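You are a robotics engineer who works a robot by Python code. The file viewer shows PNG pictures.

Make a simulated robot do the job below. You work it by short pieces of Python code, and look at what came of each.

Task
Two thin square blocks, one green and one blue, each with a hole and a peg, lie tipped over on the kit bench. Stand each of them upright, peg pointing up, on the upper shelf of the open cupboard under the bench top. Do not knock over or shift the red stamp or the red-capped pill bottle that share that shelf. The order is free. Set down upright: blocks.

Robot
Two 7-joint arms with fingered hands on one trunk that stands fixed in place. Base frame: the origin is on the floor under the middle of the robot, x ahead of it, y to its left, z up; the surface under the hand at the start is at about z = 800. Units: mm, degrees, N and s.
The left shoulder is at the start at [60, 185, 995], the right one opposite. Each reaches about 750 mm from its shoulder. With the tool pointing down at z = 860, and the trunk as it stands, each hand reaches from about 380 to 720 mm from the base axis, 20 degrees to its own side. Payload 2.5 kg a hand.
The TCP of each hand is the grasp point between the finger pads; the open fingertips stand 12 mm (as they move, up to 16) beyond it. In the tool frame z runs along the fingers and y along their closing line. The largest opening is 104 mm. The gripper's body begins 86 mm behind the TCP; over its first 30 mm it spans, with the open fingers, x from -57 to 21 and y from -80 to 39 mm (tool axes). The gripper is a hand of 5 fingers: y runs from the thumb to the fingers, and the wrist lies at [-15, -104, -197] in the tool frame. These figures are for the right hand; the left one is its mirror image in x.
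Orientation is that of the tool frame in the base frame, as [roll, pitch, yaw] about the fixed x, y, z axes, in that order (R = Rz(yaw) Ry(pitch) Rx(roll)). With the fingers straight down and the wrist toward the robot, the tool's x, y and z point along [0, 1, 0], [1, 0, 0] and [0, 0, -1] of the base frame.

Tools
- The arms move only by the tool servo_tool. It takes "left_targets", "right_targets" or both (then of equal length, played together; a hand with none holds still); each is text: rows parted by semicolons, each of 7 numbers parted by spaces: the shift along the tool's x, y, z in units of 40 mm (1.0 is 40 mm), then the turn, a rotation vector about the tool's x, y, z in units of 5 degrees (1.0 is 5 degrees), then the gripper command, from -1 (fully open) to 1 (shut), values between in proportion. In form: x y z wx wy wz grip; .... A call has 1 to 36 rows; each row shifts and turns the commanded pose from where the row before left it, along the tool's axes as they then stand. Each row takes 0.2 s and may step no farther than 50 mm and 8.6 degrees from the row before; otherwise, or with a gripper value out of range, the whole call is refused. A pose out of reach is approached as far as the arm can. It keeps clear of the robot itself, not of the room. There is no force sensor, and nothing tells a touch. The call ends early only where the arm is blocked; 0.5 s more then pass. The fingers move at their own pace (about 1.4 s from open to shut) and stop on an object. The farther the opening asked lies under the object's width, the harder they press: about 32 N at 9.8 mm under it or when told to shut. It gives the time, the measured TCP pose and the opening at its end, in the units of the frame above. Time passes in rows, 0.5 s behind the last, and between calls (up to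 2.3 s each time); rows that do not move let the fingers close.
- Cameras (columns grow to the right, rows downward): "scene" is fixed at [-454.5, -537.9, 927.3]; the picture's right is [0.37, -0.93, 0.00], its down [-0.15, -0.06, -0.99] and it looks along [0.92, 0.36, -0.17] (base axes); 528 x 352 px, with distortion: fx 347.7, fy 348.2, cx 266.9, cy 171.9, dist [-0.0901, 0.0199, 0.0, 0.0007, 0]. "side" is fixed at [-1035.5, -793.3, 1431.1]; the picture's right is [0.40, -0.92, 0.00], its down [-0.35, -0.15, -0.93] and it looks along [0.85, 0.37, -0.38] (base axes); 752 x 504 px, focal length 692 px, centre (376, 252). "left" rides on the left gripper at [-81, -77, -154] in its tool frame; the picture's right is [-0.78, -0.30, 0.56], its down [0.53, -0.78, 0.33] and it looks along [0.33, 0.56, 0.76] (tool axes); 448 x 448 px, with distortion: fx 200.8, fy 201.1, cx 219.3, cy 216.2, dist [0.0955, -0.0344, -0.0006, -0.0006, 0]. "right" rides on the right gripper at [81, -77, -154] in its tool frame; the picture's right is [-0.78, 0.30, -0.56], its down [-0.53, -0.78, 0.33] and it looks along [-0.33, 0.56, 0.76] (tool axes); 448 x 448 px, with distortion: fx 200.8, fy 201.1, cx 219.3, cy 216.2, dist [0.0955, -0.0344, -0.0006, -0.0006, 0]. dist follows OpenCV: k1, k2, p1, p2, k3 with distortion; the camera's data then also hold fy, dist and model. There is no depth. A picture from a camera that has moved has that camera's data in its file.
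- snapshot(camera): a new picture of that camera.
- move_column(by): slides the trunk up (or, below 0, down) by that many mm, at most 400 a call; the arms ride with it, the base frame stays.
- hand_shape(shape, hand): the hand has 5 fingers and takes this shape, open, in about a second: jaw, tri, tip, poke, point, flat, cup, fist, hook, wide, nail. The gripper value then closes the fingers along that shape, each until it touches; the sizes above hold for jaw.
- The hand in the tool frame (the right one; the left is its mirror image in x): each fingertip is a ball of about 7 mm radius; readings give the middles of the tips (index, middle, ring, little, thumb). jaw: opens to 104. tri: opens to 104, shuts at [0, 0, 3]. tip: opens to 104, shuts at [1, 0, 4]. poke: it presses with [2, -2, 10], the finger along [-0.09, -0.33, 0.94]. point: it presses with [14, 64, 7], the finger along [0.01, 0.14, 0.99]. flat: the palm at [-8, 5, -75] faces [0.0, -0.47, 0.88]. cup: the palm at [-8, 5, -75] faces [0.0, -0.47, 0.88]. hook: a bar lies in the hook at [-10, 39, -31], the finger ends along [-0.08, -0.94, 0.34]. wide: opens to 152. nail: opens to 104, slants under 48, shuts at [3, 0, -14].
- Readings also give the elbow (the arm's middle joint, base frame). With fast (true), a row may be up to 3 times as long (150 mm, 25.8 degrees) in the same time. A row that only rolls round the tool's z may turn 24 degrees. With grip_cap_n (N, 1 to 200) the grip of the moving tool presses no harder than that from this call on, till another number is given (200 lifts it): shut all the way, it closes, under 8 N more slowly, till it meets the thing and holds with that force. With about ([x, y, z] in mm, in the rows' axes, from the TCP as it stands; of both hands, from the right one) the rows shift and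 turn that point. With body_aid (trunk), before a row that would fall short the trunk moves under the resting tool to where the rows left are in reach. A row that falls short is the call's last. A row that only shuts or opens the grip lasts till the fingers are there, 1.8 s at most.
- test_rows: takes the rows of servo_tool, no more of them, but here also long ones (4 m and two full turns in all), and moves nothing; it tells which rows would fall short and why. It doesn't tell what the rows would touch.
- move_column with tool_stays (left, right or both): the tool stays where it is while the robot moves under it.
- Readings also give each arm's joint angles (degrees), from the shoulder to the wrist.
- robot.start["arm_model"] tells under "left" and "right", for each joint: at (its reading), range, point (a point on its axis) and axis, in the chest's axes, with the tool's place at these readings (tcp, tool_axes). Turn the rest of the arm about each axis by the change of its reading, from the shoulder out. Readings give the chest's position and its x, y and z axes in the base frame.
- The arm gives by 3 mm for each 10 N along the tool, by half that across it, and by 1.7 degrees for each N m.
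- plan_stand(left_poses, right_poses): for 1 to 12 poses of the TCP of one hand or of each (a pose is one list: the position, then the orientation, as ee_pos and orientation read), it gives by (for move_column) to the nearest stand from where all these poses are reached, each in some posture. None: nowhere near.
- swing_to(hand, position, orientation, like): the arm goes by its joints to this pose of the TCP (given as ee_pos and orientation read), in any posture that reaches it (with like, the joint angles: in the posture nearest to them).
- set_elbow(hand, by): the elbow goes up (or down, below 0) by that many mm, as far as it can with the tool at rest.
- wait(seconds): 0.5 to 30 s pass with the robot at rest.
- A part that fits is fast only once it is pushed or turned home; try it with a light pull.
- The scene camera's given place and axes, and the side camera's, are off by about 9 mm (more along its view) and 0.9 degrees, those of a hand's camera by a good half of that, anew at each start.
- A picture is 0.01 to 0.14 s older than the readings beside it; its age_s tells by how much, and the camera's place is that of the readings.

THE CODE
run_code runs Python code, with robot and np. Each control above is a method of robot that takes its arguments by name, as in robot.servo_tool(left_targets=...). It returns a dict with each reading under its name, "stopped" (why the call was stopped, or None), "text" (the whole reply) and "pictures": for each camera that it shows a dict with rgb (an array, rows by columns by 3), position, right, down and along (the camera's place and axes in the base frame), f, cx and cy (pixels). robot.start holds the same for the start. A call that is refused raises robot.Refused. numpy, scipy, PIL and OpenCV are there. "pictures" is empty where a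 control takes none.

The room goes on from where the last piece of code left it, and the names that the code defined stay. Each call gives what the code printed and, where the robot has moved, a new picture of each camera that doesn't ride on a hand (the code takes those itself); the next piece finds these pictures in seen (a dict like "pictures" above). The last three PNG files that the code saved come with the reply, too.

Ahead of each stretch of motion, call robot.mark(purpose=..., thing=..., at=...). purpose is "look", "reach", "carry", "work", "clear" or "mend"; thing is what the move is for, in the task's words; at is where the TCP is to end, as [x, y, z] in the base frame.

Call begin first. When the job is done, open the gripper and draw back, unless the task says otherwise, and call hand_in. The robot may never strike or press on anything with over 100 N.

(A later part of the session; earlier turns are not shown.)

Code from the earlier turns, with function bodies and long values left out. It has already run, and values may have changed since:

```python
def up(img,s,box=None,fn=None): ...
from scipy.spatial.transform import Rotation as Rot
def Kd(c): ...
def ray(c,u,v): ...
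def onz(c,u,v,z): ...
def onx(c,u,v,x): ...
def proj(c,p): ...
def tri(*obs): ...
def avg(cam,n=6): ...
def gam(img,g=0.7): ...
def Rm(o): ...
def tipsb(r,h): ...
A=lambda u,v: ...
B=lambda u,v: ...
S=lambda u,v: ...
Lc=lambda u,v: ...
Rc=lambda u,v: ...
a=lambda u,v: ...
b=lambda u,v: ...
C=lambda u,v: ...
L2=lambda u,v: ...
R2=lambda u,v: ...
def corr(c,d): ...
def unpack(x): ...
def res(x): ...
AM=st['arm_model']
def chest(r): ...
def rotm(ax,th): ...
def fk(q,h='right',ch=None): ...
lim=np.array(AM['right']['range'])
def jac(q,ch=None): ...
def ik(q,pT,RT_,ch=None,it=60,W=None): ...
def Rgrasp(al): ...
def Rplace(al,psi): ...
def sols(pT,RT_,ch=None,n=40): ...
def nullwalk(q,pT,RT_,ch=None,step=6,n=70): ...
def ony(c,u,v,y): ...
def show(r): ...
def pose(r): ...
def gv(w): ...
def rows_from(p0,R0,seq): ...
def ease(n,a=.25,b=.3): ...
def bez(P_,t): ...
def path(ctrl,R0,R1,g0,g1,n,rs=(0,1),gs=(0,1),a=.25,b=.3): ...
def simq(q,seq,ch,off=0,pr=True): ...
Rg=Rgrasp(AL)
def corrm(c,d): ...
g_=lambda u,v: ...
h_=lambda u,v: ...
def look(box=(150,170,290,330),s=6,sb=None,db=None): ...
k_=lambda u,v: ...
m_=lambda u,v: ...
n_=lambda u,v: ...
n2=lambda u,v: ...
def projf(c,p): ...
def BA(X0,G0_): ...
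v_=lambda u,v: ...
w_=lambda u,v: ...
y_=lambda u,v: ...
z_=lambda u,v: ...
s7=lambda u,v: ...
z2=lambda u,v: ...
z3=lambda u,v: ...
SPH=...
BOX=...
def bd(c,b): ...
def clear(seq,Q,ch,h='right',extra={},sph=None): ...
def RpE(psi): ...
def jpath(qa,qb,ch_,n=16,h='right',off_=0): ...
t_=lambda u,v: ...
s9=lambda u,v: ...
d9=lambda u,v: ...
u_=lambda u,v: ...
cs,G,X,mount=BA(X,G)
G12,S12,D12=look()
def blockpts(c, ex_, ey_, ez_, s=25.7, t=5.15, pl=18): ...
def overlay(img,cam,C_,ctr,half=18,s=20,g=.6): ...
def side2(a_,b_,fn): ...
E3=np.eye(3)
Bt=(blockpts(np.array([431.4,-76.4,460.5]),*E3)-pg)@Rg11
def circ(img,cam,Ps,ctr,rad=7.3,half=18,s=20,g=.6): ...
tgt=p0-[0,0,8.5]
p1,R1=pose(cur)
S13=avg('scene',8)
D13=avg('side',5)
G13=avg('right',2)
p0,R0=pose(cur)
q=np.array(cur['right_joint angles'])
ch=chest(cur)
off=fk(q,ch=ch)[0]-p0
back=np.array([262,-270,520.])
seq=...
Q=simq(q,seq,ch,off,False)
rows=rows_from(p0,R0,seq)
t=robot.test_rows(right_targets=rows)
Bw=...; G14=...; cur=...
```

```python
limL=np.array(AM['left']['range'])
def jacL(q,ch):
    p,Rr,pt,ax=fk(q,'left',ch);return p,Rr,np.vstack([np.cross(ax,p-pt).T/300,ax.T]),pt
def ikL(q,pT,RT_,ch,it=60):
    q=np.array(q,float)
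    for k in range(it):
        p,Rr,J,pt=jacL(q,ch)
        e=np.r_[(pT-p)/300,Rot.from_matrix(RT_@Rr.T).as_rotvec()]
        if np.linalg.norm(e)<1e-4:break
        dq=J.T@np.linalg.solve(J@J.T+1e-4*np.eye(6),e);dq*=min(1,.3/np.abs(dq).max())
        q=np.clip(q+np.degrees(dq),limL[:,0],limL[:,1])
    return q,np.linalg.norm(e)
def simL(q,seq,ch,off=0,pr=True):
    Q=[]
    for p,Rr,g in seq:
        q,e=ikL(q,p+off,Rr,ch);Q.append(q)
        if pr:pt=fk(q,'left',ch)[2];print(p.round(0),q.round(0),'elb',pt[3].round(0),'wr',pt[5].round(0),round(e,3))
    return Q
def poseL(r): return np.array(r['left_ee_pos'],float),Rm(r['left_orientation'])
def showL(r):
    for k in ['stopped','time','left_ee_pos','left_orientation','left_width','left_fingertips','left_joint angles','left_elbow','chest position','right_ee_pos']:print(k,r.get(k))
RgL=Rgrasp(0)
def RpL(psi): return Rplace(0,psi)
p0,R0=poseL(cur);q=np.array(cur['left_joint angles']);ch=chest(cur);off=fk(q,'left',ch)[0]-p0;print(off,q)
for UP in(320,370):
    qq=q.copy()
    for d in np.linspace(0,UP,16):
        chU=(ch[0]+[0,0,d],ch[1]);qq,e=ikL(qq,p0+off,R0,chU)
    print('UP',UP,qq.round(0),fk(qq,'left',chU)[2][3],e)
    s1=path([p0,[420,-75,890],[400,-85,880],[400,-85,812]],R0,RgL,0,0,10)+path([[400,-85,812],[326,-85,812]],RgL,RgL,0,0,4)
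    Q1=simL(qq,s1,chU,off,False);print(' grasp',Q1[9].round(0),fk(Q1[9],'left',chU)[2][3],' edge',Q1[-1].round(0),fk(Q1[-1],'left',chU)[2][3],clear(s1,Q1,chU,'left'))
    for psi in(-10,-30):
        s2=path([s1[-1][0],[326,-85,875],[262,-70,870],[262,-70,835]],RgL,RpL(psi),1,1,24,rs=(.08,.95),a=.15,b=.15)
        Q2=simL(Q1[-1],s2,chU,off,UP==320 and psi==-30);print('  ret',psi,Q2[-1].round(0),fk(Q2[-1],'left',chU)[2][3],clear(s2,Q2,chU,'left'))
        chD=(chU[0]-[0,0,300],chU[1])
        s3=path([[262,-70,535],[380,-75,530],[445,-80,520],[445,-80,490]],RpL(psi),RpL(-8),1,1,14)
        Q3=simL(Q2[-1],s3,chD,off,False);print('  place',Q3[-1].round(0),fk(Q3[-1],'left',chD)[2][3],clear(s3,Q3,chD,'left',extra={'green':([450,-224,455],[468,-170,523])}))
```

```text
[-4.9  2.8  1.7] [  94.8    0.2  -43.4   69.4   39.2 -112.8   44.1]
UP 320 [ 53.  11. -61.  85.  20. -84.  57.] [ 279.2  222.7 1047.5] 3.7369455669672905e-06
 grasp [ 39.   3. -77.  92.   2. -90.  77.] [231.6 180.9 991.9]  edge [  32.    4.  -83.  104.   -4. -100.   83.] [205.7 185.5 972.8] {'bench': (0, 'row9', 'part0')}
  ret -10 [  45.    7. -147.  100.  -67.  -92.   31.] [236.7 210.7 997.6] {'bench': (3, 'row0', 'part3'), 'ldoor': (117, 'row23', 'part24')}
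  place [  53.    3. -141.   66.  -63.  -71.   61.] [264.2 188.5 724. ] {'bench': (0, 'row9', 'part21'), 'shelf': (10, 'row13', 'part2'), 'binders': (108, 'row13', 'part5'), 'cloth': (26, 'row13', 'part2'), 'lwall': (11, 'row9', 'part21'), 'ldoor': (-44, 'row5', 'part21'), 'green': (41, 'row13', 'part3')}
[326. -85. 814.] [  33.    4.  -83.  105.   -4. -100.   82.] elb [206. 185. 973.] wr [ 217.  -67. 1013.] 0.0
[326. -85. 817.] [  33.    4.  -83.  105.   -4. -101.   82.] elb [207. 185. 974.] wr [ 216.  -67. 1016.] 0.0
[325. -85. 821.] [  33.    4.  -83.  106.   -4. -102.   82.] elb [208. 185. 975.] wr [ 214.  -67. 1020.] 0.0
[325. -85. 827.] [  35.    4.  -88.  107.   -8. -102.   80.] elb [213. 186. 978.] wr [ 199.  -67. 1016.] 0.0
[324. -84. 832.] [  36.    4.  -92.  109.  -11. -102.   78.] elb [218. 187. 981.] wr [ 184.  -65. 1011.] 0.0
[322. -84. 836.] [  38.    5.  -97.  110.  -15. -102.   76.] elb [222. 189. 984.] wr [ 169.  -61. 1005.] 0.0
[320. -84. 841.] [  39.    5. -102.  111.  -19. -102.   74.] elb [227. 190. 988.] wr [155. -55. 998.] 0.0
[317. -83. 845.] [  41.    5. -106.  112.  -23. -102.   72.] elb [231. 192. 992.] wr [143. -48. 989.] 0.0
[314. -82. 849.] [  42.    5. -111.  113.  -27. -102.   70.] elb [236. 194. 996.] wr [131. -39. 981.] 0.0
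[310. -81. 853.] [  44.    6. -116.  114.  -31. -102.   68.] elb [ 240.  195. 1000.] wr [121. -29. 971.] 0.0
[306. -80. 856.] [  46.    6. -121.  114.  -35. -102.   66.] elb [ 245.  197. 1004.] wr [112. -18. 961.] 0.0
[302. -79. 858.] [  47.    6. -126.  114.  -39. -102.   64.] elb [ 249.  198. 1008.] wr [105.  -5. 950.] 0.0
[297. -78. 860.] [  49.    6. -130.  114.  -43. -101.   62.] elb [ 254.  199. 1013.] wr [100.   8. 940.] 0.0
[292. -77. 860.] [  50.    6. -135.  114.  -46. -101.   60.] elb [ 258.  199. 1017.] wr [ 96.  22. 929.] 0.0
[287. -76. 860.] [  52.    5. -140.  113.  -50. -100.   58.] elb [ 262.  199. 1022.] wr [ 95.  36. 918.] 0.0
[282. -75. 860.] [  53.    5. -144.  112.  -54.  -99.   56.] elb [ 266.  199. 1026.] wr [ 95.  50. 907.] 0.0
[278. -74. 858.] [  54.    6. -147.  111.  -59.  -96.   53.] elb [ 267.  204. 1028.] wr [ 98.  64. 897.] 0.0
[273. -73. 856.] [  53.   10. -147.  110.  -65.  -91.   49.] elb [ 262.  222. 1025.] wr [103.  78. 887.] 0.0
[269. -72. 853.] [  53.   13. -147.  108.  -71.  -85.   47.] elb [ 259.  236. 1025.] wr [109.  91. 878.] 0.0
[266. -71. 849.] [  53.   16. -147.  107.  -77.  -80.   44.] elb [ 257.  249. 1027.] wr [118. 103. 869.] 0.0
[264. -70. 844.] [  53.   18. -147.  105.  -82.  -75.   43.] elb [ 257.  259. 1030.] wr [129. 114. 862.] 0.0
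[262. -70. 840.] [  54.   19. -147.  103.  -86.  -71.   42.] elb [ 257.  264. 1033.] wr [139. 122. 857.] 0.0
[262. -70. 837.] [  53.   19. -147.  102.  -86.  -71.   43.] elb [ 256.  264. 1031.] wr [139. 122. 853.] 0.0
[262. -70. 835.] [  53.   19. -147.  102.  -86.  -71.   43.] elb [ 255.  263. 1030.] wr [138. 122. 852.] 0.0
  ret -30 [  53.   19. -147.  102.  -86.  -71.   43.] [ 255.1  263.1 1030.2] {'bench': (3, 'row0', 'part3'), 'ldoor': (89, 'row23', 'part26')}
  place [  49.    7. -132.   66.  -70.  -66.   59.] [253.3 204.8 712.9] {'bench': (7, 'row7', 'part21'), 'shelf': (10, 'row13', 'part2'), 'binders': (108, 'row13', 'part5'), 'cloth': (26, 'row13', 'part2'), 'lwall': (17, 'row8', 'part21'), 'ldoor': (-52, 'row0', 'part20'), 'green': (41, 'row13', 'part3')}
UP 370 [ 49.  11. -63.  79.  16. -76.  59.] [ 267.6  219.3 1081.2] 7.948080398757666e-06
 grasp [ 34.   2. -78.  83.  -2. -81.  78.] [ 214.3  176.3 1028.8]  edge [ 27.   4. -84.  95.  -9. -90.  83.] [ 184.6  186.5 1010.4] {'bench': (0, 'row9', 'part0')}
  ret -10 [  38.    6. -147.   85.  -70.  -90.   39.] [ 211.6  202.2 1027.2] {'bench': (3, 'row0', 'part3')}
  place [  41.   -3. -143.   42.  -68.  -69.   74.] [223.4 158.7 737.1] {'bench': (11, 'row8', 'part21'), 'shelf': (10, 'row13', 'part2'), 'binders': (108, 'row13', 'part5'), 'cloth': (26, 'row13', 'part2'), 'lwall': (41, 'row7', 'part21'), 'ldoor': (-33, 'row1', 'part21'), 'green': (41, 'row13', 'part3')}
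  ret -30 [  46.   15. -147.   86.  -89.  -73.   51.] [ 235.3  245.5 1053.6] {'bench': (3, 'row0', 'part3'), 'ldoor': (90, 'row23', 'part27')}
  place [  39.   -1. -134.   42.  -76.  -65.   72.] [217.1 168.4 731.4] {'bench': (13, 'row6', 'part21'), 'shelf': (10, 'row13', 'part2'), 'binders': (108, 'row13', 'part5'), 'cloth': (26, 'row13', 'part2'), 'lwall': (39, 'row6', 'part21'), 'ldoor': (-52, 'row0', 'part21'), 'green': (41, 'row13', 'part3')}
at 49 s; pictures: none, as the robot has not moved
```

```python
print('door top G5',[onz(cs['G5'],u/2.5,v/2.5,774).round(0).tolist() for u,v in[(0,880),(65,775)]])
print('door top side',[onz(cs['sd'],70+u/3,30+v/3,774).round(0).tolist() for u,v in[(60,808),(228,738),(47,802)]])
c14=corrm(G14,mount);print('door top G14',[onz(c14,u/2.5,v/2.5,774).round(0).tolist() for u,v in[(822,378),(1120,143)]])
print('door top scene',[onz(cs['sc'],100+u/4,100+v/4,774).round(0).tolist() for u,v in[(0,290),(85,280)]])
BOX.pop('ldoor',None)
def doorclear(C_,r_):
    a_=np.array([320,238.]);b_=np.array([-58,292.]);d=(b_-a_);Ld=np.linalg.norm(d);d/=Ld
    t=np.clip((C_[:,:2]-a_)@d,0,Ld);dh=np.linalg.norm(C_[:,:2]-a_-t[:,None]*d,axis=1)
    return np.hypot(dh,np.maximum(0,C_[:,2]-776))-r_
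def clearL(seq,Q,ch,extra={}):
    tz=ch[0][2];ex={'torso':([-70,-115,tz-140],[92,115,tz+70]),'column':([-200,-80,0],[-72,80,tz+100]),**extra}
    out={k:v[0] for k,v in clear(seq,Q,ch,'left',extra=extra).items()};dm=[];tm=[]
    for (p,Rr,g),q in zip(seq,Q):
        pt=fk(q,'left',ch)[2];C_=np.vstack([p+SPH[:,:3]*[-1,1,1]@Rr.T,np.linspace(pt[1],pt[3],6)[2:],np.linspace(pt[4],pt[5],6)]);r_=np.r_[SPH[:,3],[50]*4,np.linspace(47,36,6)]
        dm.append(doorclear(C_,r_).min());tm.append(min((bd(C_,ex['torso'])-r_).min(),(bd(C_,ex['column'])-r_).min()))
    out['ldoor']=round(min(dm));out['self']=round(min(tm));out['mrg']=round(min((np.array(Q)-limL[:,0]).min(),(limL[:,1]-np.array(Q)).min()));return out
def nullL(q,pT,RT_,ch,step=12,n=20):
    out=[q.copy()]
    for sgn in(1,-1):
        qq=q.copy();prev=None;o=[]
        for i in range(n):
            v=np.linalg.svd(jacL(qq,ch)[2])[2][-1]
            if prev is None:v=v*sgn*np.sign(v[np.argmax(abs(v))])
            elif v@prev<0:v=-v
            prev=v;qn=qq+v*step
            if (qn<limL[:,0]).any() or (qn>limL[:,1]).any():break
            qn,e=ikL(qn,pT,RT_,ch)
            if e>1e-3:break
            qq=qn;o.append(qq.copy())
        out=out+o if sgn==1 else o[::-1]+out
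    return out
chU=(ch[0]+[0,0,350],ch[1]);chD=(chU[0]-[0,0,300],ch[1])
for nm,pT,RT_,c_,qi in[('grasp',[400,-85,812],RgL,chU,[34,2,-78,83,-2,-81,78]),('edge',[326,-85,812],RgL,chU,[34,2,-78,83,-2,-81,78]),('ret',[262,-70,535],RpL(-5),chD,[-40,5,-10,90,-50,50,-30]),('place',[445,-80,490],RpL(-5),chD,[-5,5,-20,60,-50,50,-30])]:
    pT=np.array(pT,float);x,e=ikL(qi,pT+off,RT_,c_,200);print(nm,e)
    for x in nullL(x,pT+off,RT_,c_):
        c=clearL([(pT,RT_,0)],[x],c_)
        if c['self']>-10 and c['ldoor']>0 and fk(x,'left',c_)[2][3][0]<230:print('  ',x.round(0),fk(x,'left',c_)[2][3].round(0),c)
```

```text
door top G5 [[250.0, 227.0, 774.0], [304.0, 221.0, 774.0]]
door top side [[-54.0, 287.0, 774.0], [92.0, 261.0, 774.0], [-50.0, 303.0, 774.0]]
door top G14 [[296.0, 217.0, 774.0], [42.0, 271.0, 774.0]]
door top scene [[256.0, 239.0, 774.0], [309.0, 211.0, 774.0]]
grasp 7.283262127149533e-06
   [ 35.   2. -77.  87.  -1. -85.  77.] [ 219.  178. 1012.] {'bench': 0, 'ldoor': 197, 'self': 25, 'mrg': 25}
   [ 30.   1. -70.  87.  -6. -84.  71.] [199. 171. 999.] {'bench': 0, 'ldoor': 188, 'self': 19, 'mrg': 24}
   [ 24.  -2. -64.  87. -12. -83.  65.] [178. 161. 988.] {'bench': 0, 'ldoor': 183, 'self': 13, 'mrg': 21}
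   [ 19.  -4. -58.  87. -17. -82.  59.] [157. 149. 981.] {'bench': 0, 'ldoor': 183, 'self': 6, 'mrg': 19}
   [ 14.  -8. -52.  87. -23. -79.  53.] [136. 134. 976.] {'bench': 0, 'ldoor': 188, 'self': -6, 'mrg': 15}
edge 4.791559886551171e-07
   [ -0.  -7. -54.  99. -34. -82.  52.] [ 68. 136. 964.] {'bench': 1, 'ldoor': 183, 'self': -5, 'mrg': 16}
   [  5.  -4. -60.  99. -29. -86.  57.] [ 92. 151. 964.] {'bench': 1, 'ldoor': 172, 'self': 4, 'mrg': 19}
   [ 11.  -1. -65.  99. -24. -89.  63.] [117. 164. 967.] {'bench': 1, 'ldoor': 166, 'self': 11, 'mrg': 22}
   [ 17.   1. -71.  99. -19. -91.  70.] [142. 174. 973.] {'bench': 1, 'ldoor': 165, 'self': 17, 'mrg': 24}
   [ 22.   3. -77.  99. -13. -93.  76.] [166. 182. 982.] {'bench': 1, 'ldoor': 170, 'self': 20, 'mrg': 22}
   [ 28.   4. -83.  99.  -8. -94.  82.] [190. 187. 993.] {'bench': 1, 'ldoor': 178, 'self': 24, 'mrg': 21}
   [ 34.   5. -89.  99.  -2. -95.  89.] [ 212.  188. 1007.] {'bench': 1, 'ldoor': 190, 'self': 28, 'mrg': 20}
ret 7.180610513321628e-08
   [-40.  -5. -23.  90. -45.  37. -72.] [-101.  156.  713.] {'shelf': 114, 'ldoor': 72, 'self': -2, 'mrg': 18}
   [-39.  -1. -27.  90. -36.  34. -77.] [-96. 172. 708.] {'shelf': 114, 'ldoor': 62, 'self': 11, 'mrg': 22}
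   [-37.   2. -31.  90. -28.  32. -83.] [-89. 185. 703.] {'shelf': 114, 'ldoor': 53, 'self': 21, 'mrg': 25}
   [-35.   5. -35.  90. -19.  31. -89.] [-82. 198. 699.] {'shelf': 114, 'ldoor': 44, 'self': 26, 'mrg': 28}
   [-33.   7. -39.  90. -10.  30. -96.] [-75. 209. 695.] {'shelf': 114, 'ldoor': 35, 'self': 31, 'mrg': 30}
   [ -31.   10.  -42.   90.   -1.   30. -103.] [-67. 219. 692.] {'shelf': 114, 'ldoor': 23, 'self': 35, 'mrg': 33}
   [ -29.   12.  -46.   90.    7.   30. -109.] [-58. 228. 689.] {'shelf': 114, 'ldoor': 13, 'self': 38, 'mrg': 35}
   [ -26.   14.  -50.   90.   16.   31. -116.] [-48. 237. 686.] {'shelf': 114, 'ldoor': 3, 'self': 42, 'mrg': 37}
place 9.054129047364806e-07
   [ -1. -11. -16.  53. -43.  38. -65.] [ 71. 130. 666.] {'shelf': 10, 'binders': 106, 'cloth': 30, 'ldoor': 70, 'self': -8, 'mrg': 12}
   [ -0.  -8. -22.  53. -34.  36. -69.] [ 75. 140. 664.] {'shelf': 10, 'binders': 106, 'cloth': 30, 'ldoor': 64, 'self': -2, 'mrg': 15}
   [  1.  -6. -28.  53. -25.  35. -74.] [ 80. 150. 662.] {'shelf': 10, 'binders': 106, 'cloth': 30, 'ldoor': 58, 'self': 4, 'mrg': 17}
   [  2.  -3. -33.  53. -16.  34. -78.] [ 85. 159. 662.] {'shelf': 10, 'binders': 106, 'cloth': 30, 'ldoor': 52, 'self': 9, 'mrg': 20}
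   [  4.  -1. -38.  53.  -7.  33. -83.] [ 91. 168. 662.] {'shelf': 10, 'binders': 106, 'cloth': 30, 'ldoor': 46, 'self': 14, 'mrg': 22}
   [  5.   1. -44.  53.   3.  33. -88.] [ 98. 175. 662.] {'shelf': 10, 'binders': 106, 'cloth': 30, 'ldoor': 41, 'self': 17, 'mrg': 24}
   [  7.   2. -49.  53.  12.  33. -93.] [105. 182. 663.] {'shelf': 10, 'binders': 106, 'cloth': 30, 'ldoor': 35, 'self': 20, 'mrg': 25}
   [  9.   4. -54.  53.  21.  34. -98.] [113. 189. 665.] {'shelf': 10, 'binders': 106, 'cloth': 30, 'ldoor': 28, 'self': 23, 'mrg': 27}
   [  11.    5.  -60.   53.   30.   35. -102.] [122. 195. 667.] {'shelf': 10, 'binders': 106, 'cloth': 30, 'ldoor': 21, 'self': 25, 'mrg': 28}
   [  14.    7.  -66.   53.   39.   37. -106.] [131. 200. 669.] {'shelf': 10, 'binders': 106, 'cloth': 30, 'ldoor': 15, 'self': 27, 'mrg': 30}
   [  17.    8.  -72.   53.   48.   39. -110.] [142. 204. 673.] {'shelf': 10, 'binders': 106, 'cloth': 30, 'lwall': 119, 'ldoor': 9, 'self': 29, 'mrg': 31}
   [  20.    8.  -79.   53.   56.   42. -113.] [153. 207. 677.] {'shelf': 10, 'binders': 106, 'cloth': 30, 'lwall': 112, 'ldoor': 5, 'self': 30, 'mrg': 31}
   [  23.    9.  -86.   53.   65.   45. -115.] [165. 208. 682.] {'bench': 116, 'shelf': 10, 'binders': 106, 'cloth': 30, 'lwall': 102, 'ldoor': 1, 'self': 31, 'mrg': 32}
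   [  33.    7. -109.   53.   88.   55. -119.] [201. 203. 700.] {'bench': 79, 'shelf': 10, 'binders': 106, 'cloth': 30, 'lwall': 78, 'ldoor': 2, 'self': 32, 'mrg': 30}
   [  36.    6. -117.   53.   95.   59. -119.] [212. 197. 707.] {'bench': 65, 'shelf': 10, 'binders': 106, 'cloth': 30, 'lwall': 72, 'ldoor': 6, 'self': 31, 'mrg': 29}
   [  40.    4. -125.   53.  102.   63. -118.] [222. 190. 715.] {'bench': 53, 'shelf': 10, 'binders': 106, 'cloth': 30, 'lwall': 65, 'ldoor': 12, 'self': 30, 'mrg': 22}
at 49 s; pictures: none, as the robot has not moved
```

```python
p0,R0=pose(cur);q=np.array(cur['right_joint angles']);ch=chest(cur);off=fk(q,ch=ch)[0]-p0
chU=(ch[0]+[0,0,355],ch[1]);chD=(chU[0]-[0,0,260],ch[1])
GRN={'green':([450,-224,455],[468,-170,523]),'stamp':([615,-395,455],[700,-355,525]),'pill':([570,-465,455],[615,-420,550])}
BLU={'blue':([374,-121,800],[426,-50,811])}
def selfc(seq,Q,ch):
    tz=ch[0][2];o=[]
    for (p,Rr,g),q in zip(seq,Q):
        pt=fk(q,ch=ch)[2];C_=np.vstack([p+SPH[:,:3]@Rr.T,np.linspace(pt[1],pt[3],6)[2:],np.linspace(pt[4],pt[5],6)]);r_=np.r_[SPH[:,3],[50]*4,np.linspace(47,36,6)]
        o.append(min((bd(C_,([-70,-115,tz-140],[92,115,tz+70]))-r_).min(),(bd(C_,([-200,-80,0],[-72,80,tz+100]))-r_).min()))
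    return round(min(o)),round(min((np.array(Q)-lim[:,0]).min(),(lim[:,1]-np.array(Q)).min()))
pre=np.array([400,-83,852.]);gp=np.array([400,-85,811.5]);ep=np.array([324,-85,811.5])
x0_,e=ik([20,15,-60,105,-20,-95,45],pre+off,Rg,chU)
for x in nullwalk(x0_,pre+off,Rg,chU,step=14,n=4):
    s,Q=jpath(q,x,chU,off_=off)
    print(x.round(0),fk(x,ch=chU)[2][3].round(0),'swing',{k:v[0] for k,v in clear(s,Q,chU,extra=BLU).items()},selfc(s,Q,chU),'zmin',round(min(t[0][2] for t in s)),'zmax',round(max(t[0][2] for t in s)))
    s1=path([pre,gp],Rg,Rg,0,0,4)+path([gp,ep],Rg,Rg,0,0,5);Q1=simq(x,s1,chU,off,False);print('    edge',Q1[-1].round(0),selfc(s1,Q1,chU))
    for psi,yy in[(55,-300),(60,-60)]:
        ret=np.array([250,yy+20 if yy<-100 else -90,815.])
        s2=path([ep,ep+[-5,0,50],[250,(ret[1]-85)/2,865],ret],Rg,Rplace(30,psi),1,1,24,rs=(.03,.97),a=.15,b=.15);Q2=simq(Q1[-1],s2,chU,off,False)
        s3=path([ret-[0,0,260],[360,yy,540],[438,yy,535],[438,yy,489]],Rplace(30,psi),Rplace(30,psi),1,1,14);Q3=simq(Q2[-1],s3,chD,off,False)
        print('      ',psi,yy,'ret',Q2[-1].round(0),selfc(s2,Q2,chU),'place',Q3[-1].round(0),selfc(s3,Q3,chD),{k:v[0] for k,v in clear(s3,Q3,chD,extra=GRN).items() if k not in('shelf','binders')})
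```

```text
[  2.  -9. -34. 102. -48. -87.  17.] [  86. -132.  971.] swing {'bench': -10, 'blue': 1} (-8, 14) zmin 794 zmax 874
    edge [-12.  -3. -40. 107. -54. -83.  26.] (-7, 15)
       55 -300 ret [-56.  42.   2.  97.  19.  27.  84.] (5, 5) place [  1.  42. -33.  55.  14.  27. 100.] (87, 11) {'bench': 75, 'rwall': 99, 'door': 74, 'green': 59, 'pill': 109}
       60 -60 ret [-50.  16. -11. 110.  -6.   8.  78.] (5, 8) place [ -7.  11. -21.  73.  -2.   3.  81.] (35, 17) {'bench': 74, 'cloth': 45, 'green': 28}
[  7.  -3. -41. 102. -42. -92.  23.] [ 106. -158.  970.] swing {'bench': -10, 'blue': 0} (7, 20) zmin 799 zmax 874
    edge [ -7.   3. -47. 107. -48. -90.  32.] (7, 21)
       55 -300 ret [-55.  36.   7.  97.   2.  26.  98.] (17, 5) place [ -1.  38. -24.  55.  -1.  26. 109.] (83, 12) {'bench': 75, 'rwall': 99, 'door': 82, 'green': 59, 'pill': 109}
       60 -60 ret [-51.  13.  -9. 110. -22.   9.  93.] (17, 8) place [ -7.  10. -20.  73. -19.   3.  97.] (34, 16) {'bench': 74, 'cloth': 45, 'green': 28}
[ 12.   3. -47. 102. -35. -97.  29.] [ 128. -182.  973.] swing {'bench': -8, 'blue': 0} (18, 18) zmin 806 zmax 874
    edge [ -1.   8. -53. 107. -42. -96.  37.] (18, 19)
       55 -300 ret [-54.  29.  13.  97. -21.  27. 115.] (26, 5) place [ -4.  33. -11.  55. -24.  27. 122.] (73, 13) {'bench': 75, 'rwall': 99, 'door': 91, 'green': 59, 'pill': 109}
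       60 -60 ret [-51.  10.  -6. 110. -44.  11. 112.] (26, 8) place [ -7.   8. -18.  73. -41.   4. 117.] (32, 16) {'bench': 74, 'cloth': 45, 'green': 28}
[  17.    7.  -54.  102.  -28. -101.   35.] [ 151. -202.  981.] swing {'bench': -8, 'blue': -6} (26, 14) zmin 813 zmax 874
    edge [   6.   12.  -60.  107.  -36. -101.   43.] (26, 14)
       55 -300 ret [-48.  13.  27.  97. -57.  38. 141.] (33, 4) place [ -3.  21.  12.  55. -62.  36. 139.] (47, 19) {'bench': 75, 'rwall': 99, 'door': 91, 'green': 59, 'pill': 109}
       60 -60 ret [-51.  -2.   3. 110. -75.  22. 136.] (12, 8) place [ -9.  -3.  -1.  73. -88.  15. 148.] (6, 0) {'bench': 74, 'cloth': 45, 'green': 28}
[  23.   11.  -60.  102.  -22. -104.   42.] [ 173. -218.  992.] swing {'bench': -8, 'blue': -3} (33, 11) zmin 820 zmax 874
    edge [  12.   15.  -68.  107.  -30. -105.   50.] (33, 10)
       55 -300 ret [  5.  78. -94.  97. -94. -63. 172.] (39, 0) place [  44.   53. -118.   58.  -90.  -47.  172.] (101, 0) {'bench': 52, 'rwall': 84, 'door': 36, 'green': 59, 'pill': 109}
       60 -60 ret [-29.  47. -50. 110. -90. -40. 172.] (39, 0) place [ -9.  -2.  -2.  73. -87.  15. 148.] (14, 0) {'bench': 74, 'cloth': 45, 'door': 95, 'green': 28}
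[  29.   14.  -67.  102.  -14. -106.   49.] [ 195. -230. 1006.] swing {'bench': -1, 'blue': 1} (38, 9) zmin 828 zmax 874
    edge [  19.   17.  -75.  107.  -23. -108.   57.] (38, 7)
       55 -300 ret [  5.  78. -94.  97. -94. -63. 172.] (43, 0) place [  44.   53. -118.   58.  -90.  -47.  172.] (101, 0) {'bench': 52, 'rwall': 84, 'door': 36, 'green': 59, 'pill': 109}
       60 -60 ret [-29.  47. -50. 110. -90. -40. 172.] (42, 0) place [ -9.  -2.  -2.  73. -87.  15. 148.] (14, 0) {'bench': 74, 'cloth': 45, 'door': 95, 'green': 28}
[  35.   16.  -75.  102.   -7. -108.   55.] [ 216. -239. 1022.] swing {'bench': 8, 'blue': 5} (41, 7) zmin 834 zmax 874
    edge [  26.   18.  -82.  107.  -16. -110.   64.] (43, 5)
       55 -300 ret [  5.  78. -94.  97. -94. -63. 172.] (46, 0) place [  44.   53. -118.   58.  -90.  -47.  172.] (101, 0) {'bench': 52, 'rwall': 84, 'door': 36, 'green': 59, 'pill': 109}
       60 -60 ret [-29.  47. -50. 110. -90. -40. 172.] (45, 0) place [ -9.  -2.  -2.  73. -87.  15. 148.] (14, 0) {'bench': 74, 'cloth': 45, 'door': 95, 'green': 28}
[  42.   17.  -82.  102.   -0. -108.   62.] [ 237. -244. 1041.] swing {'bench': 14, 'blue': 16} (43, 7) zmin 837 zmax 874
    edge [  32.   19.  -90.  107.   -8. -112.   71.] (47, 3)
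       55 -300 ret [  5.  78. -95.  97. -94. -63. 172.] (48, 0) place [  44.   53. -118.   58.  -90.  -47.  172.] (101, 0) {'bench': 52, 'rwall': 84, 'door': 36, 'green': 59, 'pill': 109}
       60 -60 ret [-29.  47. -50. 110. -90. -40. 172.] (48, 0) place [ -9.  -2.  -2.  73. -87.  15. 148.] (14, 0) {'bench': 74, 'cloth': 45, 'door': 95, 'green': 28}
[  48.   18.  -89.  102.    7. -108.   69.] [ 255. -246. 1060.] swing {'bench': 20, 'blue': 20} (43, 7) zmin 838 zmax 874
    edge [  39.   18.  -97.  107.   -1. -112.   78.] (50, 3)
       55 -300 ret [  6.  78. -95.  97. -94. -63. 172.] (50, 0) place [  44.   53. -118.   58.  -90.  -47.  172.] (101, 0) {'bench': 52, 'rwall': 84, 'door': 36, 'green': 59, 'pill': 109}
       60 -60 ret [-29.  47. -50. 110. -90. -40. 172.] (50, 0) place [ -9.  -2.  -2.  73. -87.  15. 148.] (14, 0) {'bench': 74, 'cloth': 45, 'door': 95, 'green': 28}
at 49 s; pictures: none, as the robot has not moved
```

```python
chU=(ch[0]+[0,0,400],ch[1]);chD=(chU[0]-[0,0,300],ch[1])
pre=np.array([400,-83,880.]);ep=np.array([324,-190,811.5])
x0_,e=ik([15,5,-50,100,-30,-95,35],pre+off,Rg,chU)
for x in nullwalk(x0_,pre+off,Rg,chU,step=14,n=3):
    s,Q=jpath(q,x,chU,off_=off)
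    print(x.round(0),fk(x,ch=chU)[2][3].round(0),'swing',{k:v[0] for k,v in clear(s,Q,chU,extra=BLU).items()},selfc(s,Q,chU),'zmin',round(min(t[0][2] for t in s)))
    s1=path([pre,gp],Rg,Rg,0,0,4)+path([gp,ep],Rg,Rg,0,0,8);Q1=simq(x,s1,chU,off,False);print('    grasp',Q1[3].round(0),'edge',Q1[-1].round(0),selfc(s1,Q1,chU))
    for psi,yy in[(55,-295),(65,-295)]:
        ret=np.array([250,-235,835.])
        s2=path([ep,ep+[-5,0,50],[255,-220,865],ret],Rg,Rplace(30,psi),1,1,24,rs=(.03,.97),a=.15,b=.15);Q2=simq(Q1[-1],s2,chU,off,False)
        s3=path([ret-[0,0,300],[350,yy,535],[438,yy,530],[438,yy,489]],Rplace(30,psi),Rplace(30,psi),1,1,14);Q3=simq(Q2[-1],s3,chD,off,False)
        print('      ',psi,yy,'ret',Q2[-1].round(0),selfc(s2,Q2,chU),'place',Q3[-1].round(0),selfc(s3,Q3,chD),{k:v[0] for k,v in clear(s3,Q3,chD,extra=GRN).items() if k not in('shelf','binders')})
# rows instead of a swing
s=path([p0+[0,0,400],[330,-170,925],[400,-83,915],[400,-83,855]],R0,Rg,0,0,20,rs=(0,.9),a=.15,b=.15);Q=simq(q,s,chU,off);print(clear(s,Q,chU,extra=BLU))
```

```text
[  32.   15.  -73.   99.  -11. -104.   54.] [ 204. -235. 1058.] swing {'bench': 36, 'blue': 29} (40, 11) zmin 861
    grasp [ 28.  13. -75.  84. -14. -92.  61.] edge [ 18.  37. -77. 109. -18. -92.  67.] (37, 13)
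       55 -295 ret [  0.  69. -89.  96. -91. -62. 172.] (78, 0) place [  42.   52. -117.   57.  -90.  -47.  172.] (100, 0) {'bench': 53, 'rwall': 89, 'door': 41, 'green': 56, 'pill': 112}
       65 -295 ret [  37.   67. -133.   92.  -90.  -68.  172.] (78, 0) place [  54.   46. -143.   49.  -90.  -56.  172.] (95, 0) {'bench': 14, 'rwall': 54, 'door': 43, 'green': 64, 'pill': 105}
[  26.   13.  -65.   99.  -18. -103.   48.] [ 182. -225. 1043.] swing {'bench': 29, 'blue': 23} (36, 12) zmin 855
    grasp [ 23.  11. -68.  84. -20. -91.  55.] edge [ 11.  35. -68. 109. -22. -90.  60.] (32, 15)
       55 -295 ret [  0.  69. -89.  96. -91. -62. 172.] (75, 0) place [  42.   52. -117.   57.  -90.  -47.  172.] (100, 0) {'bench': 53, 'rwall': 89, 'door': 41, 'green': 56, 'pill': 112}
       65 -295 ret [  37.   67. -133.   92.  -90.  -68.  172.] (75, 0) place [  54.   46. -143.   49.  -90.  -56.  172.] (95, 0) {'bench': 14, 'rwall': 54, 'door': 43, 'green': 64, 'pill': 105}
[  20.   10.  -58.   99.  -25. -100.   41.] [ 160. -212. 1031.] swing {'bench': 22, 'blue': 19} (30, 15) zmin 848
    grasp [ 18.   8. -60.  84. -27. -88.  49.] edge [  3.  32. -58. 109. -27. -87.  54.] (27, 17)
       55 -295 ret [  0.  69. -89.  96. -91. -62. 172.] (70, 0) place [  42.   52. -117.   57.  -90.  -47.  172.] (100, 0) {'bench': 53, 'rwall': 89, 'door': 41, 'green': 56, 'pill': 112}
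       65 -295 ret [-45.  19.  16.  91. -51.  38. 132.] (56, 13) place [  5.  27.   3.  40. -54.  47. 131.] (57, 22) {'bench': 79, 'rwall': 75, 'door': 65, 'green': 64, 'pill': 105}
[ 14.   6. -51.  99. -32. -97.  35.] [ 137. -194. 1021.] swing {'bench': 17, 'blue': 20} (23, 18) zmin 841
    grasp [ 13.   5. -53.  84. -33. -85.  44.] edge [ -4.  28. -49. 109. -31. -83.  47.] (22, 21)
       55 -295 ret [-49.  19.  11.  96. -33.  27. 117.] (55, 12) place [ -3.  29.  -6.  54. -34.  29. 126.] (56, 18) {'bench': 82, 'rwall': 104, 'door': 96, 'green': 56, 'pill': 112}
       65 -295 ret [-47.  35.   1.  91. -16.  29. 107.] (64, 13) place [  7.  36. -23.  40. -22.  41. 121.] (79, 20) {'bench': 79, 'rwall': 75, 'door': 65, 'green': 64, 'pill': 105}
[  9.   1. -44.  99. -38. -92.  28.] [ 115. -174. 1016.] swing {'bench': 12, 'blue': 22} (14, 23) zmin 835
    grasp [  8.   1. -45.  84. -39. -81.  39.] edge [-10.  22. -40. 109. -36. -78.  40.] (15, 24)
       55 -295 ret [-50.  27.   3.  96.  -7.  23.  97.] (55, 12) place [ -2.  36. -21.  54.  -7.  27. 112.] (69, 16) {'bench': 82, 'rwall': 104, 'door': 94, 'green': 56, 'pill': 112}
       65 -295 ret [-47.  42.  -7.  91.   7.  29.  90.] (55, 13) place [ 10.  40. -38.  40.  -3.  40. 113.] (84, 20) {'bench': 79, 'rwall': 75, 'door': 63, 'green': 64, 'pill': 105}
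[  4.  -5. -38.  99. -44. -87.  23.] [  94. -149. 1014.] swing {'bench': 8, 'blue': 25} (2, 18) zmin 830
    grasp [  4.  -4. -38.  84. -45. -77.  34.] edge [-15.  16. -32. 109. -40. -73.  33.] (3, 19)
       55 -295 ret [-50.  33.  -2.  96.  12.  24.  83.] (44, 12) place [  1.  40. -30.  54.  10.  27. 102.] (78, 16) {'bench': 82, 'rwall': 104, 'door': 84, 'green': 56, 'pill': 112}
       65 -295 ret [-45.  49. -15.  91.  24.  31.  77.] (44, 13) place [ 13.  42. -48.  40.   9.  40. 109.] (86, 22) {'bench': 79, 'rwall': 75, 'door': 55, 'green': 64, 'pill': 105}
[ -0. -11. -32.  99. -50. -82.  17.] [  75. -122. 1017.] swing {'bench': 5, 'blue': 27} (-14, 12) zmin 825
    grasp [  0.  -9. -31.  84. -51. -71.  29.] edge [-19.   8. -25. 109. -43. -67.  26.] (-12, 13)
       55 -295 ret [-50.  38.  -7.  96.  27.  25.  71.] (31, 12) place [  3.  42. -38.  54.  22.  28.  95.] (84, 17) {'bench': 82, 'rwall': 104, 'door': 78, 'green': 56, 'pill': 112}
       65 -295 ret [-42.  54. -22.  91.  37.  33.  68.] (31, 13) place [ 15.  43. -54.  40.  16.  41. 106.] (87, 25) {'bench': 79, 'rwall': 75, 'door': 51, 'green': 64, 'pill': 105}
[ 265. -267.  919.] [-43.  13.  29.  92. -48.  74. -29.] elb [-107. -252. 1077.] wr [  68. -376.  938.] 0.0
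[ 271. -259.  919.] [-44.  10.  28.  96. -49.  68. -26.] elb [-113. -238. 1078.] wr [  68. -356.  942.] 0.0
[ 279. -247.  920.] [-46.   5.  26. 102. -51.  61. -22.] elb [-121. -218. 1080.] wr [  69. -327.  948.] 0.0
[ 287. -235.  920.] [-47.   2.  24. 107. -53.  53. -18.] elb [-127. -199. 1083.] wr [  72. -298.  956.] 0.0
[ 295. -223.  920.] [-48.  -2.  20. 112. -56.  45. -14.] elb [-130. -181. 1086.] wr [  78. -268.  964.] 0.0
[ 304. -211.  920.] [-49.  -5.  16. 116. -60.  36. -10.] elb [-132. -166. 1088.] wr [  85. -239.  974.] 0.0
[ 312. -199.  920.] [-49.  -7.  11. 119. -65.  26.  -5.] elb [-132. -155. 1089.] wr [  94. -211.  983.] 0.0
[ 320. -188.  919.] [-49.  -7.   4. 122. -70.  15.   2.] elb [-130. -153. 1088.] wr [ 106. -183.  993.] 0.0
[ 329. -176.  918.] [-46.   1.  -7. 123. -75.  -5.  11.] elb [-124. -185. 1080.] wr [ 119. -157. 1004.] 0.0
[ 337. -165.  917.] [-41.   7. -17. 124. -67. -23.   8.] elb [-103. -212. 1064.] wr [ 134. -131. 1014.] 0.0
[ 346. -153.  915.] [-37.   4. -21. 124. -61. -32.   2.] elb [ -87. -195. 1052.] wr [ 152. -107. 1024.] 0.0
[ 355. -142.  912.] [-32.  -1. -23. 122. -59. -39.  -1.] elb [ -71. -169. 1042.] wr [ 170.  -84. 1034.] 0.0
[ 363. -131.  909.] [-29.  -7. -24. 120. -58. -45.  -3.] elb [ -53. -140. 1037.] wr [ 191.  -63. 1042.] 0.0
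[ 371. -120.  905.] [-25. -14. -23. 117. -59. -50.  -3.] elb [ -33. -112. 1035.] wr [ 213.  -44. 1050.] 0.0
[ 380. -109.  899.] [-21. -19. -22. 112. -61. -54.  -2.] elb [ -13.  -87. 1037.] wr [ 235.  -28. 1056.] 0.0
[387. -99. 892.] [-16. -23. -20. 107. -61. -60.   1.] elb [  11.  -72. 1038.] wr [ 259.  -14. 1059.] 0.0
[394. -91. 882.] [ -9. -23. -20. 102. -60. -67.   6.] elb [  37.  -72. 1034.] wr [ 282.   -3. 1060.] 0.0
[398. -85. 870.] [ -7. -23. -20.  97. -60. -68.  10.] elb [  47.  -72. 1034.] wr [ 291.    3. 1050.] 0.0
[400. -83. 860.] [ -7. -23. -20.  95. -60. -67.  12.] elb [  49.  -73. 1033.] wr [ 292.    5. 1040.] 0.0
[400. -83. 855.] [ -7. -22. -19.  94. -61. -66.  13.] elb [  49.  -74. 1032.] wr [ 292.    5. 1035.] 0.0
{'bench': (40, 'row19', 'part3'), 'blue': (34, 'row19', 'part3')}
at 49 s; pictures: none, as the robot has not moved
```

```python
robot.mark(purpose='reach',thing='blue block',at=[400,-85,812])
cur=robot.hand_shape(shape='tip',hand='right')
cur=robot.move_column(by=400);show(cur)
p0,R0=pose(cur);q=np.array(cur['right_joint angles']);ch=chest(cur);off=fk(q,ch=ch)[0]-p0
pre=np.array([400,-84,900.])
qpre,e=ik([12,4,-48,103,-34,-99,31],pre+off,Rg,ch);s,Q=jpath(q,qpre,ch,off_=off)
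c=clear(s,Q,ch,extra=BLU);print(qpre,c,selfc(s,Q,ch),np.array([t[0] for t in s]).round(0).tolist())
if cur['stopped'] is None and min(v[0] for v in c.values())>20:
    cur=robot.swing_to(hand='right',position=pre.tolist(),orientation=[180,30,90],like=[float(x) for x in qpre.round(1)]);show(cur)
    G15=avg('right',4);rG15=cur;c15=corrm(G15,mount)
    ctr=np.array([399.8,-94.2,805.15]);Bw=blockpts(ctr,E3[1],E3[0],E3[2],pl=16)
    overlay(G15['rgb'],c15,Bw,ctr,50,10,.8).save('a.png')
```

```text
stopped None
time 55.6
right_ee_pos [260.7, -272.2, 916.9]
right_orientation [166.8, 89.8, 170.7]
right_width 96.8
right_fingertips [[0.4, 59.0, 1.6], [-8.4, -4.2, -46.8], [-24.9, -6.9, -55.9], [-36.4, -8.4, -61.6], [-0.1, -60.3, 2.0]]
right_joint angles [-42.3, 13.7, 30.3, 90.3, -48.4, 76.9, -30.1]
right_elbow [-101.2, -258.8, 1070.3]
chest position [2.8, -1.5, 1277.7]
left_ee_pos [528.4, -3.3, 1295.7]
[ 13.4   3.7 -48.3 102.8 -33.6 -99.3  29.2] {'bench': (30, 'row8', 'part0'), 'blue': (39, 'row11', 'part0')} (21, 16) [[261.0, -272.0, 917.0], [301.0, -269.0, 903.0], [338.0, -264.0, 891.0], [371.0, -257.0, 881.0], [400.0, -247.0, 873.0], [423.0, -235.0, 866.0], [442.0, -221.0, 861.0], [456.0, -205.0, 857.0], [465.0, -187.0, 855.0], [469.0, -168.0, 855.0], [468.0, -149.0, 858.0], [463.0, -131.0, 862.0], [453.0, -115.0, 869.0], [438.0, -101.0, 877.0], [421.0, -91.0, 888.0], [400.0, -84.0, 900.0]]
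stopped None
time 61.2
right_ee_pos [400.4, -83.7, 901.0]
right_orientation [180.0, 29.9, 89.9]
right_width 96.8
right_fingertips [[0.4, 59.0, 1.6], [-8.4, -4.2, -46.8], [-24.9, -6.9, -55.9], [-36.4, -8.4, -61.6], [-0.1, -60.3, 2.0]]
right_joint angles [11.3, 2.7, -46.5, 102.8, -35.8, -97.4, 27.9]
right_elbow [125.7, -183.8, 1018.6]
chest position [4.5, 0.4, 1281.0]
left_ee_pos [529.7, -2.8, 1295.2]
at 62 s; pictures: scene, side, a.png
```

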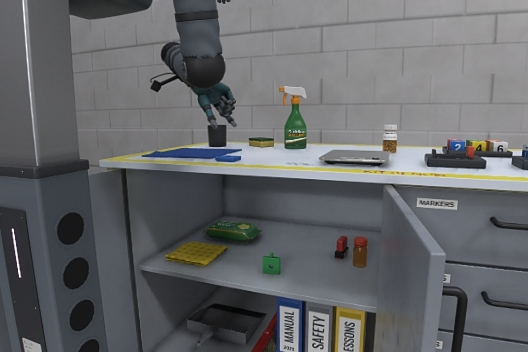

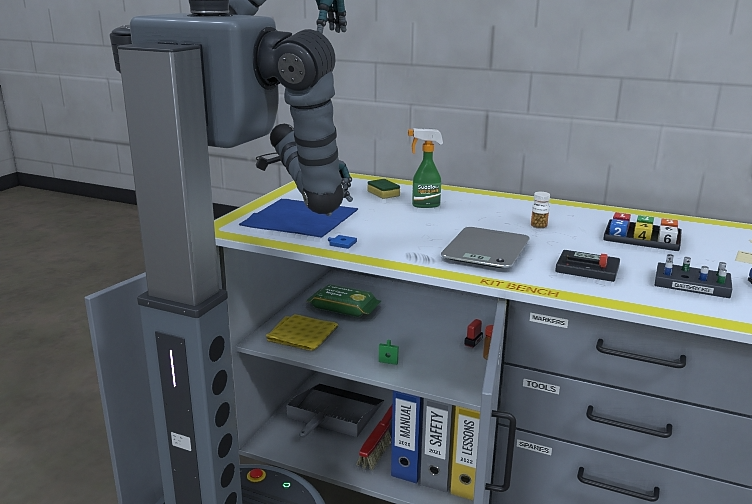

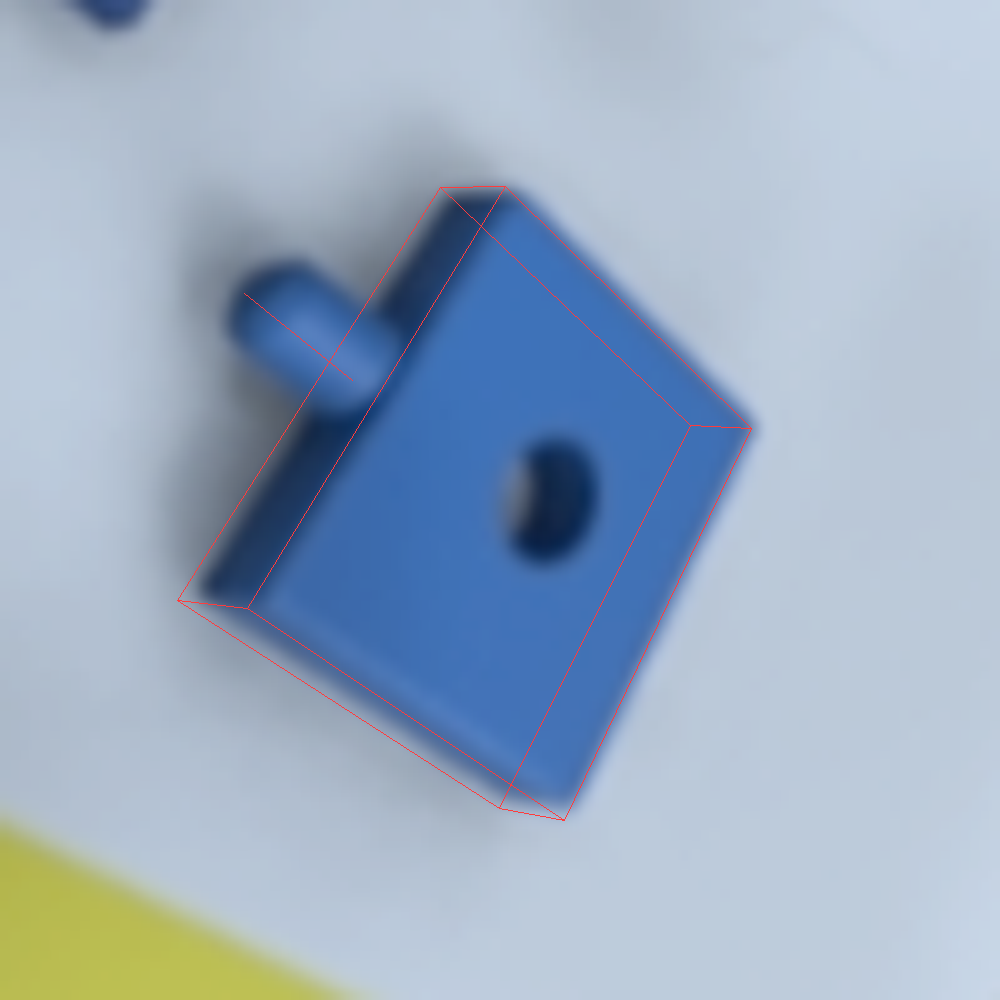

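```python
cp,cR=np.array([400,-84,900.]),Rg
gp=np.array([400.5,-85.5,811.2])
seq=path([cp,gp+[0,0,30],gp],cR,Rg,-1,gv(67),8,gs=(0,.6),a=.25,b=.6)
cur=robot.servo_tool(right_targets=rows_from(cp,cR,seq));show(cur);cp=gp
print(tipsb(cur,'right'))
if cur['stopped'] is None and np.linalg.norm(pose(cur)[0]-gp)<4:
    cur=robot.servo_tool(right_targets='0 0 0 0 0 0 1; 0 0 0 0 0 0 1',grip_cap_n=6);show(cur);print(tipsb(cur,'right'))
G16,_,_=look();rG16=cur
```

```text
stopped None
time 66.1
right_ee_pos [401.3, -86.1, 812.2]
right_orientation [180.0, 29.9, 89.9]
right_width 68.0
right_fingertips [[0.8, 39.9, 4.7], [-8.4, -4.2, -46.8], [-25.2, -7.2, -54.9], [-36.4, -8.4, -61.6], [0.6, -41.0, 3.0]]
right_joint angles [9.4, 3.0, -47.8, 84.9, -37.1, -82.5, 40.5]
right_elbow [114.8, -183.5, 1014.9]
chest position [4.4, 0.5, 1280.7]
left_ee_pos [529.7, -2.7, 1295.2]
[[441.2 -87.8 807.7]
 [397.1 -70.  857. ]
 [394.1 -80.6 872.4]
 [392.9 -86.9 883.7]
 [360.3 -87.  809.3]]
stopped None
time 67.0
right_ee_pos [401.1, -85.5, 812.0]
right_orientation [-180.0, 29.9, 90.0]
right_width 52.0
right_fingertips [[0.2, 30.6, 4.2], [-8.4, -4.2, -46.8], [-25.2, -7.2, -54.9], [-36.4, -8.4, -61.6], [-1.6, -34.7, 2.2]]
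right_joint angles [9.4, 3.1, -47.8, 85.0, -37.1, -82.5, 40.5]
right_elbow [115.5, -183.7, 1015.3]
chest position [4.3, 0.4, 1280.7]
left_ee_pos [529.7, -2.7, 1295.1]
[[431.7 -87.4 808.3]
 [396.9 -69.5 856.8]
 [393.9 -80.  872.2]
 [392.7 -86.3 883.5]
 [366.4 -88.  810.9]]
crop origins 196 126 310 209
at 67 s; pictures: scene, side, a.png, b.png
```

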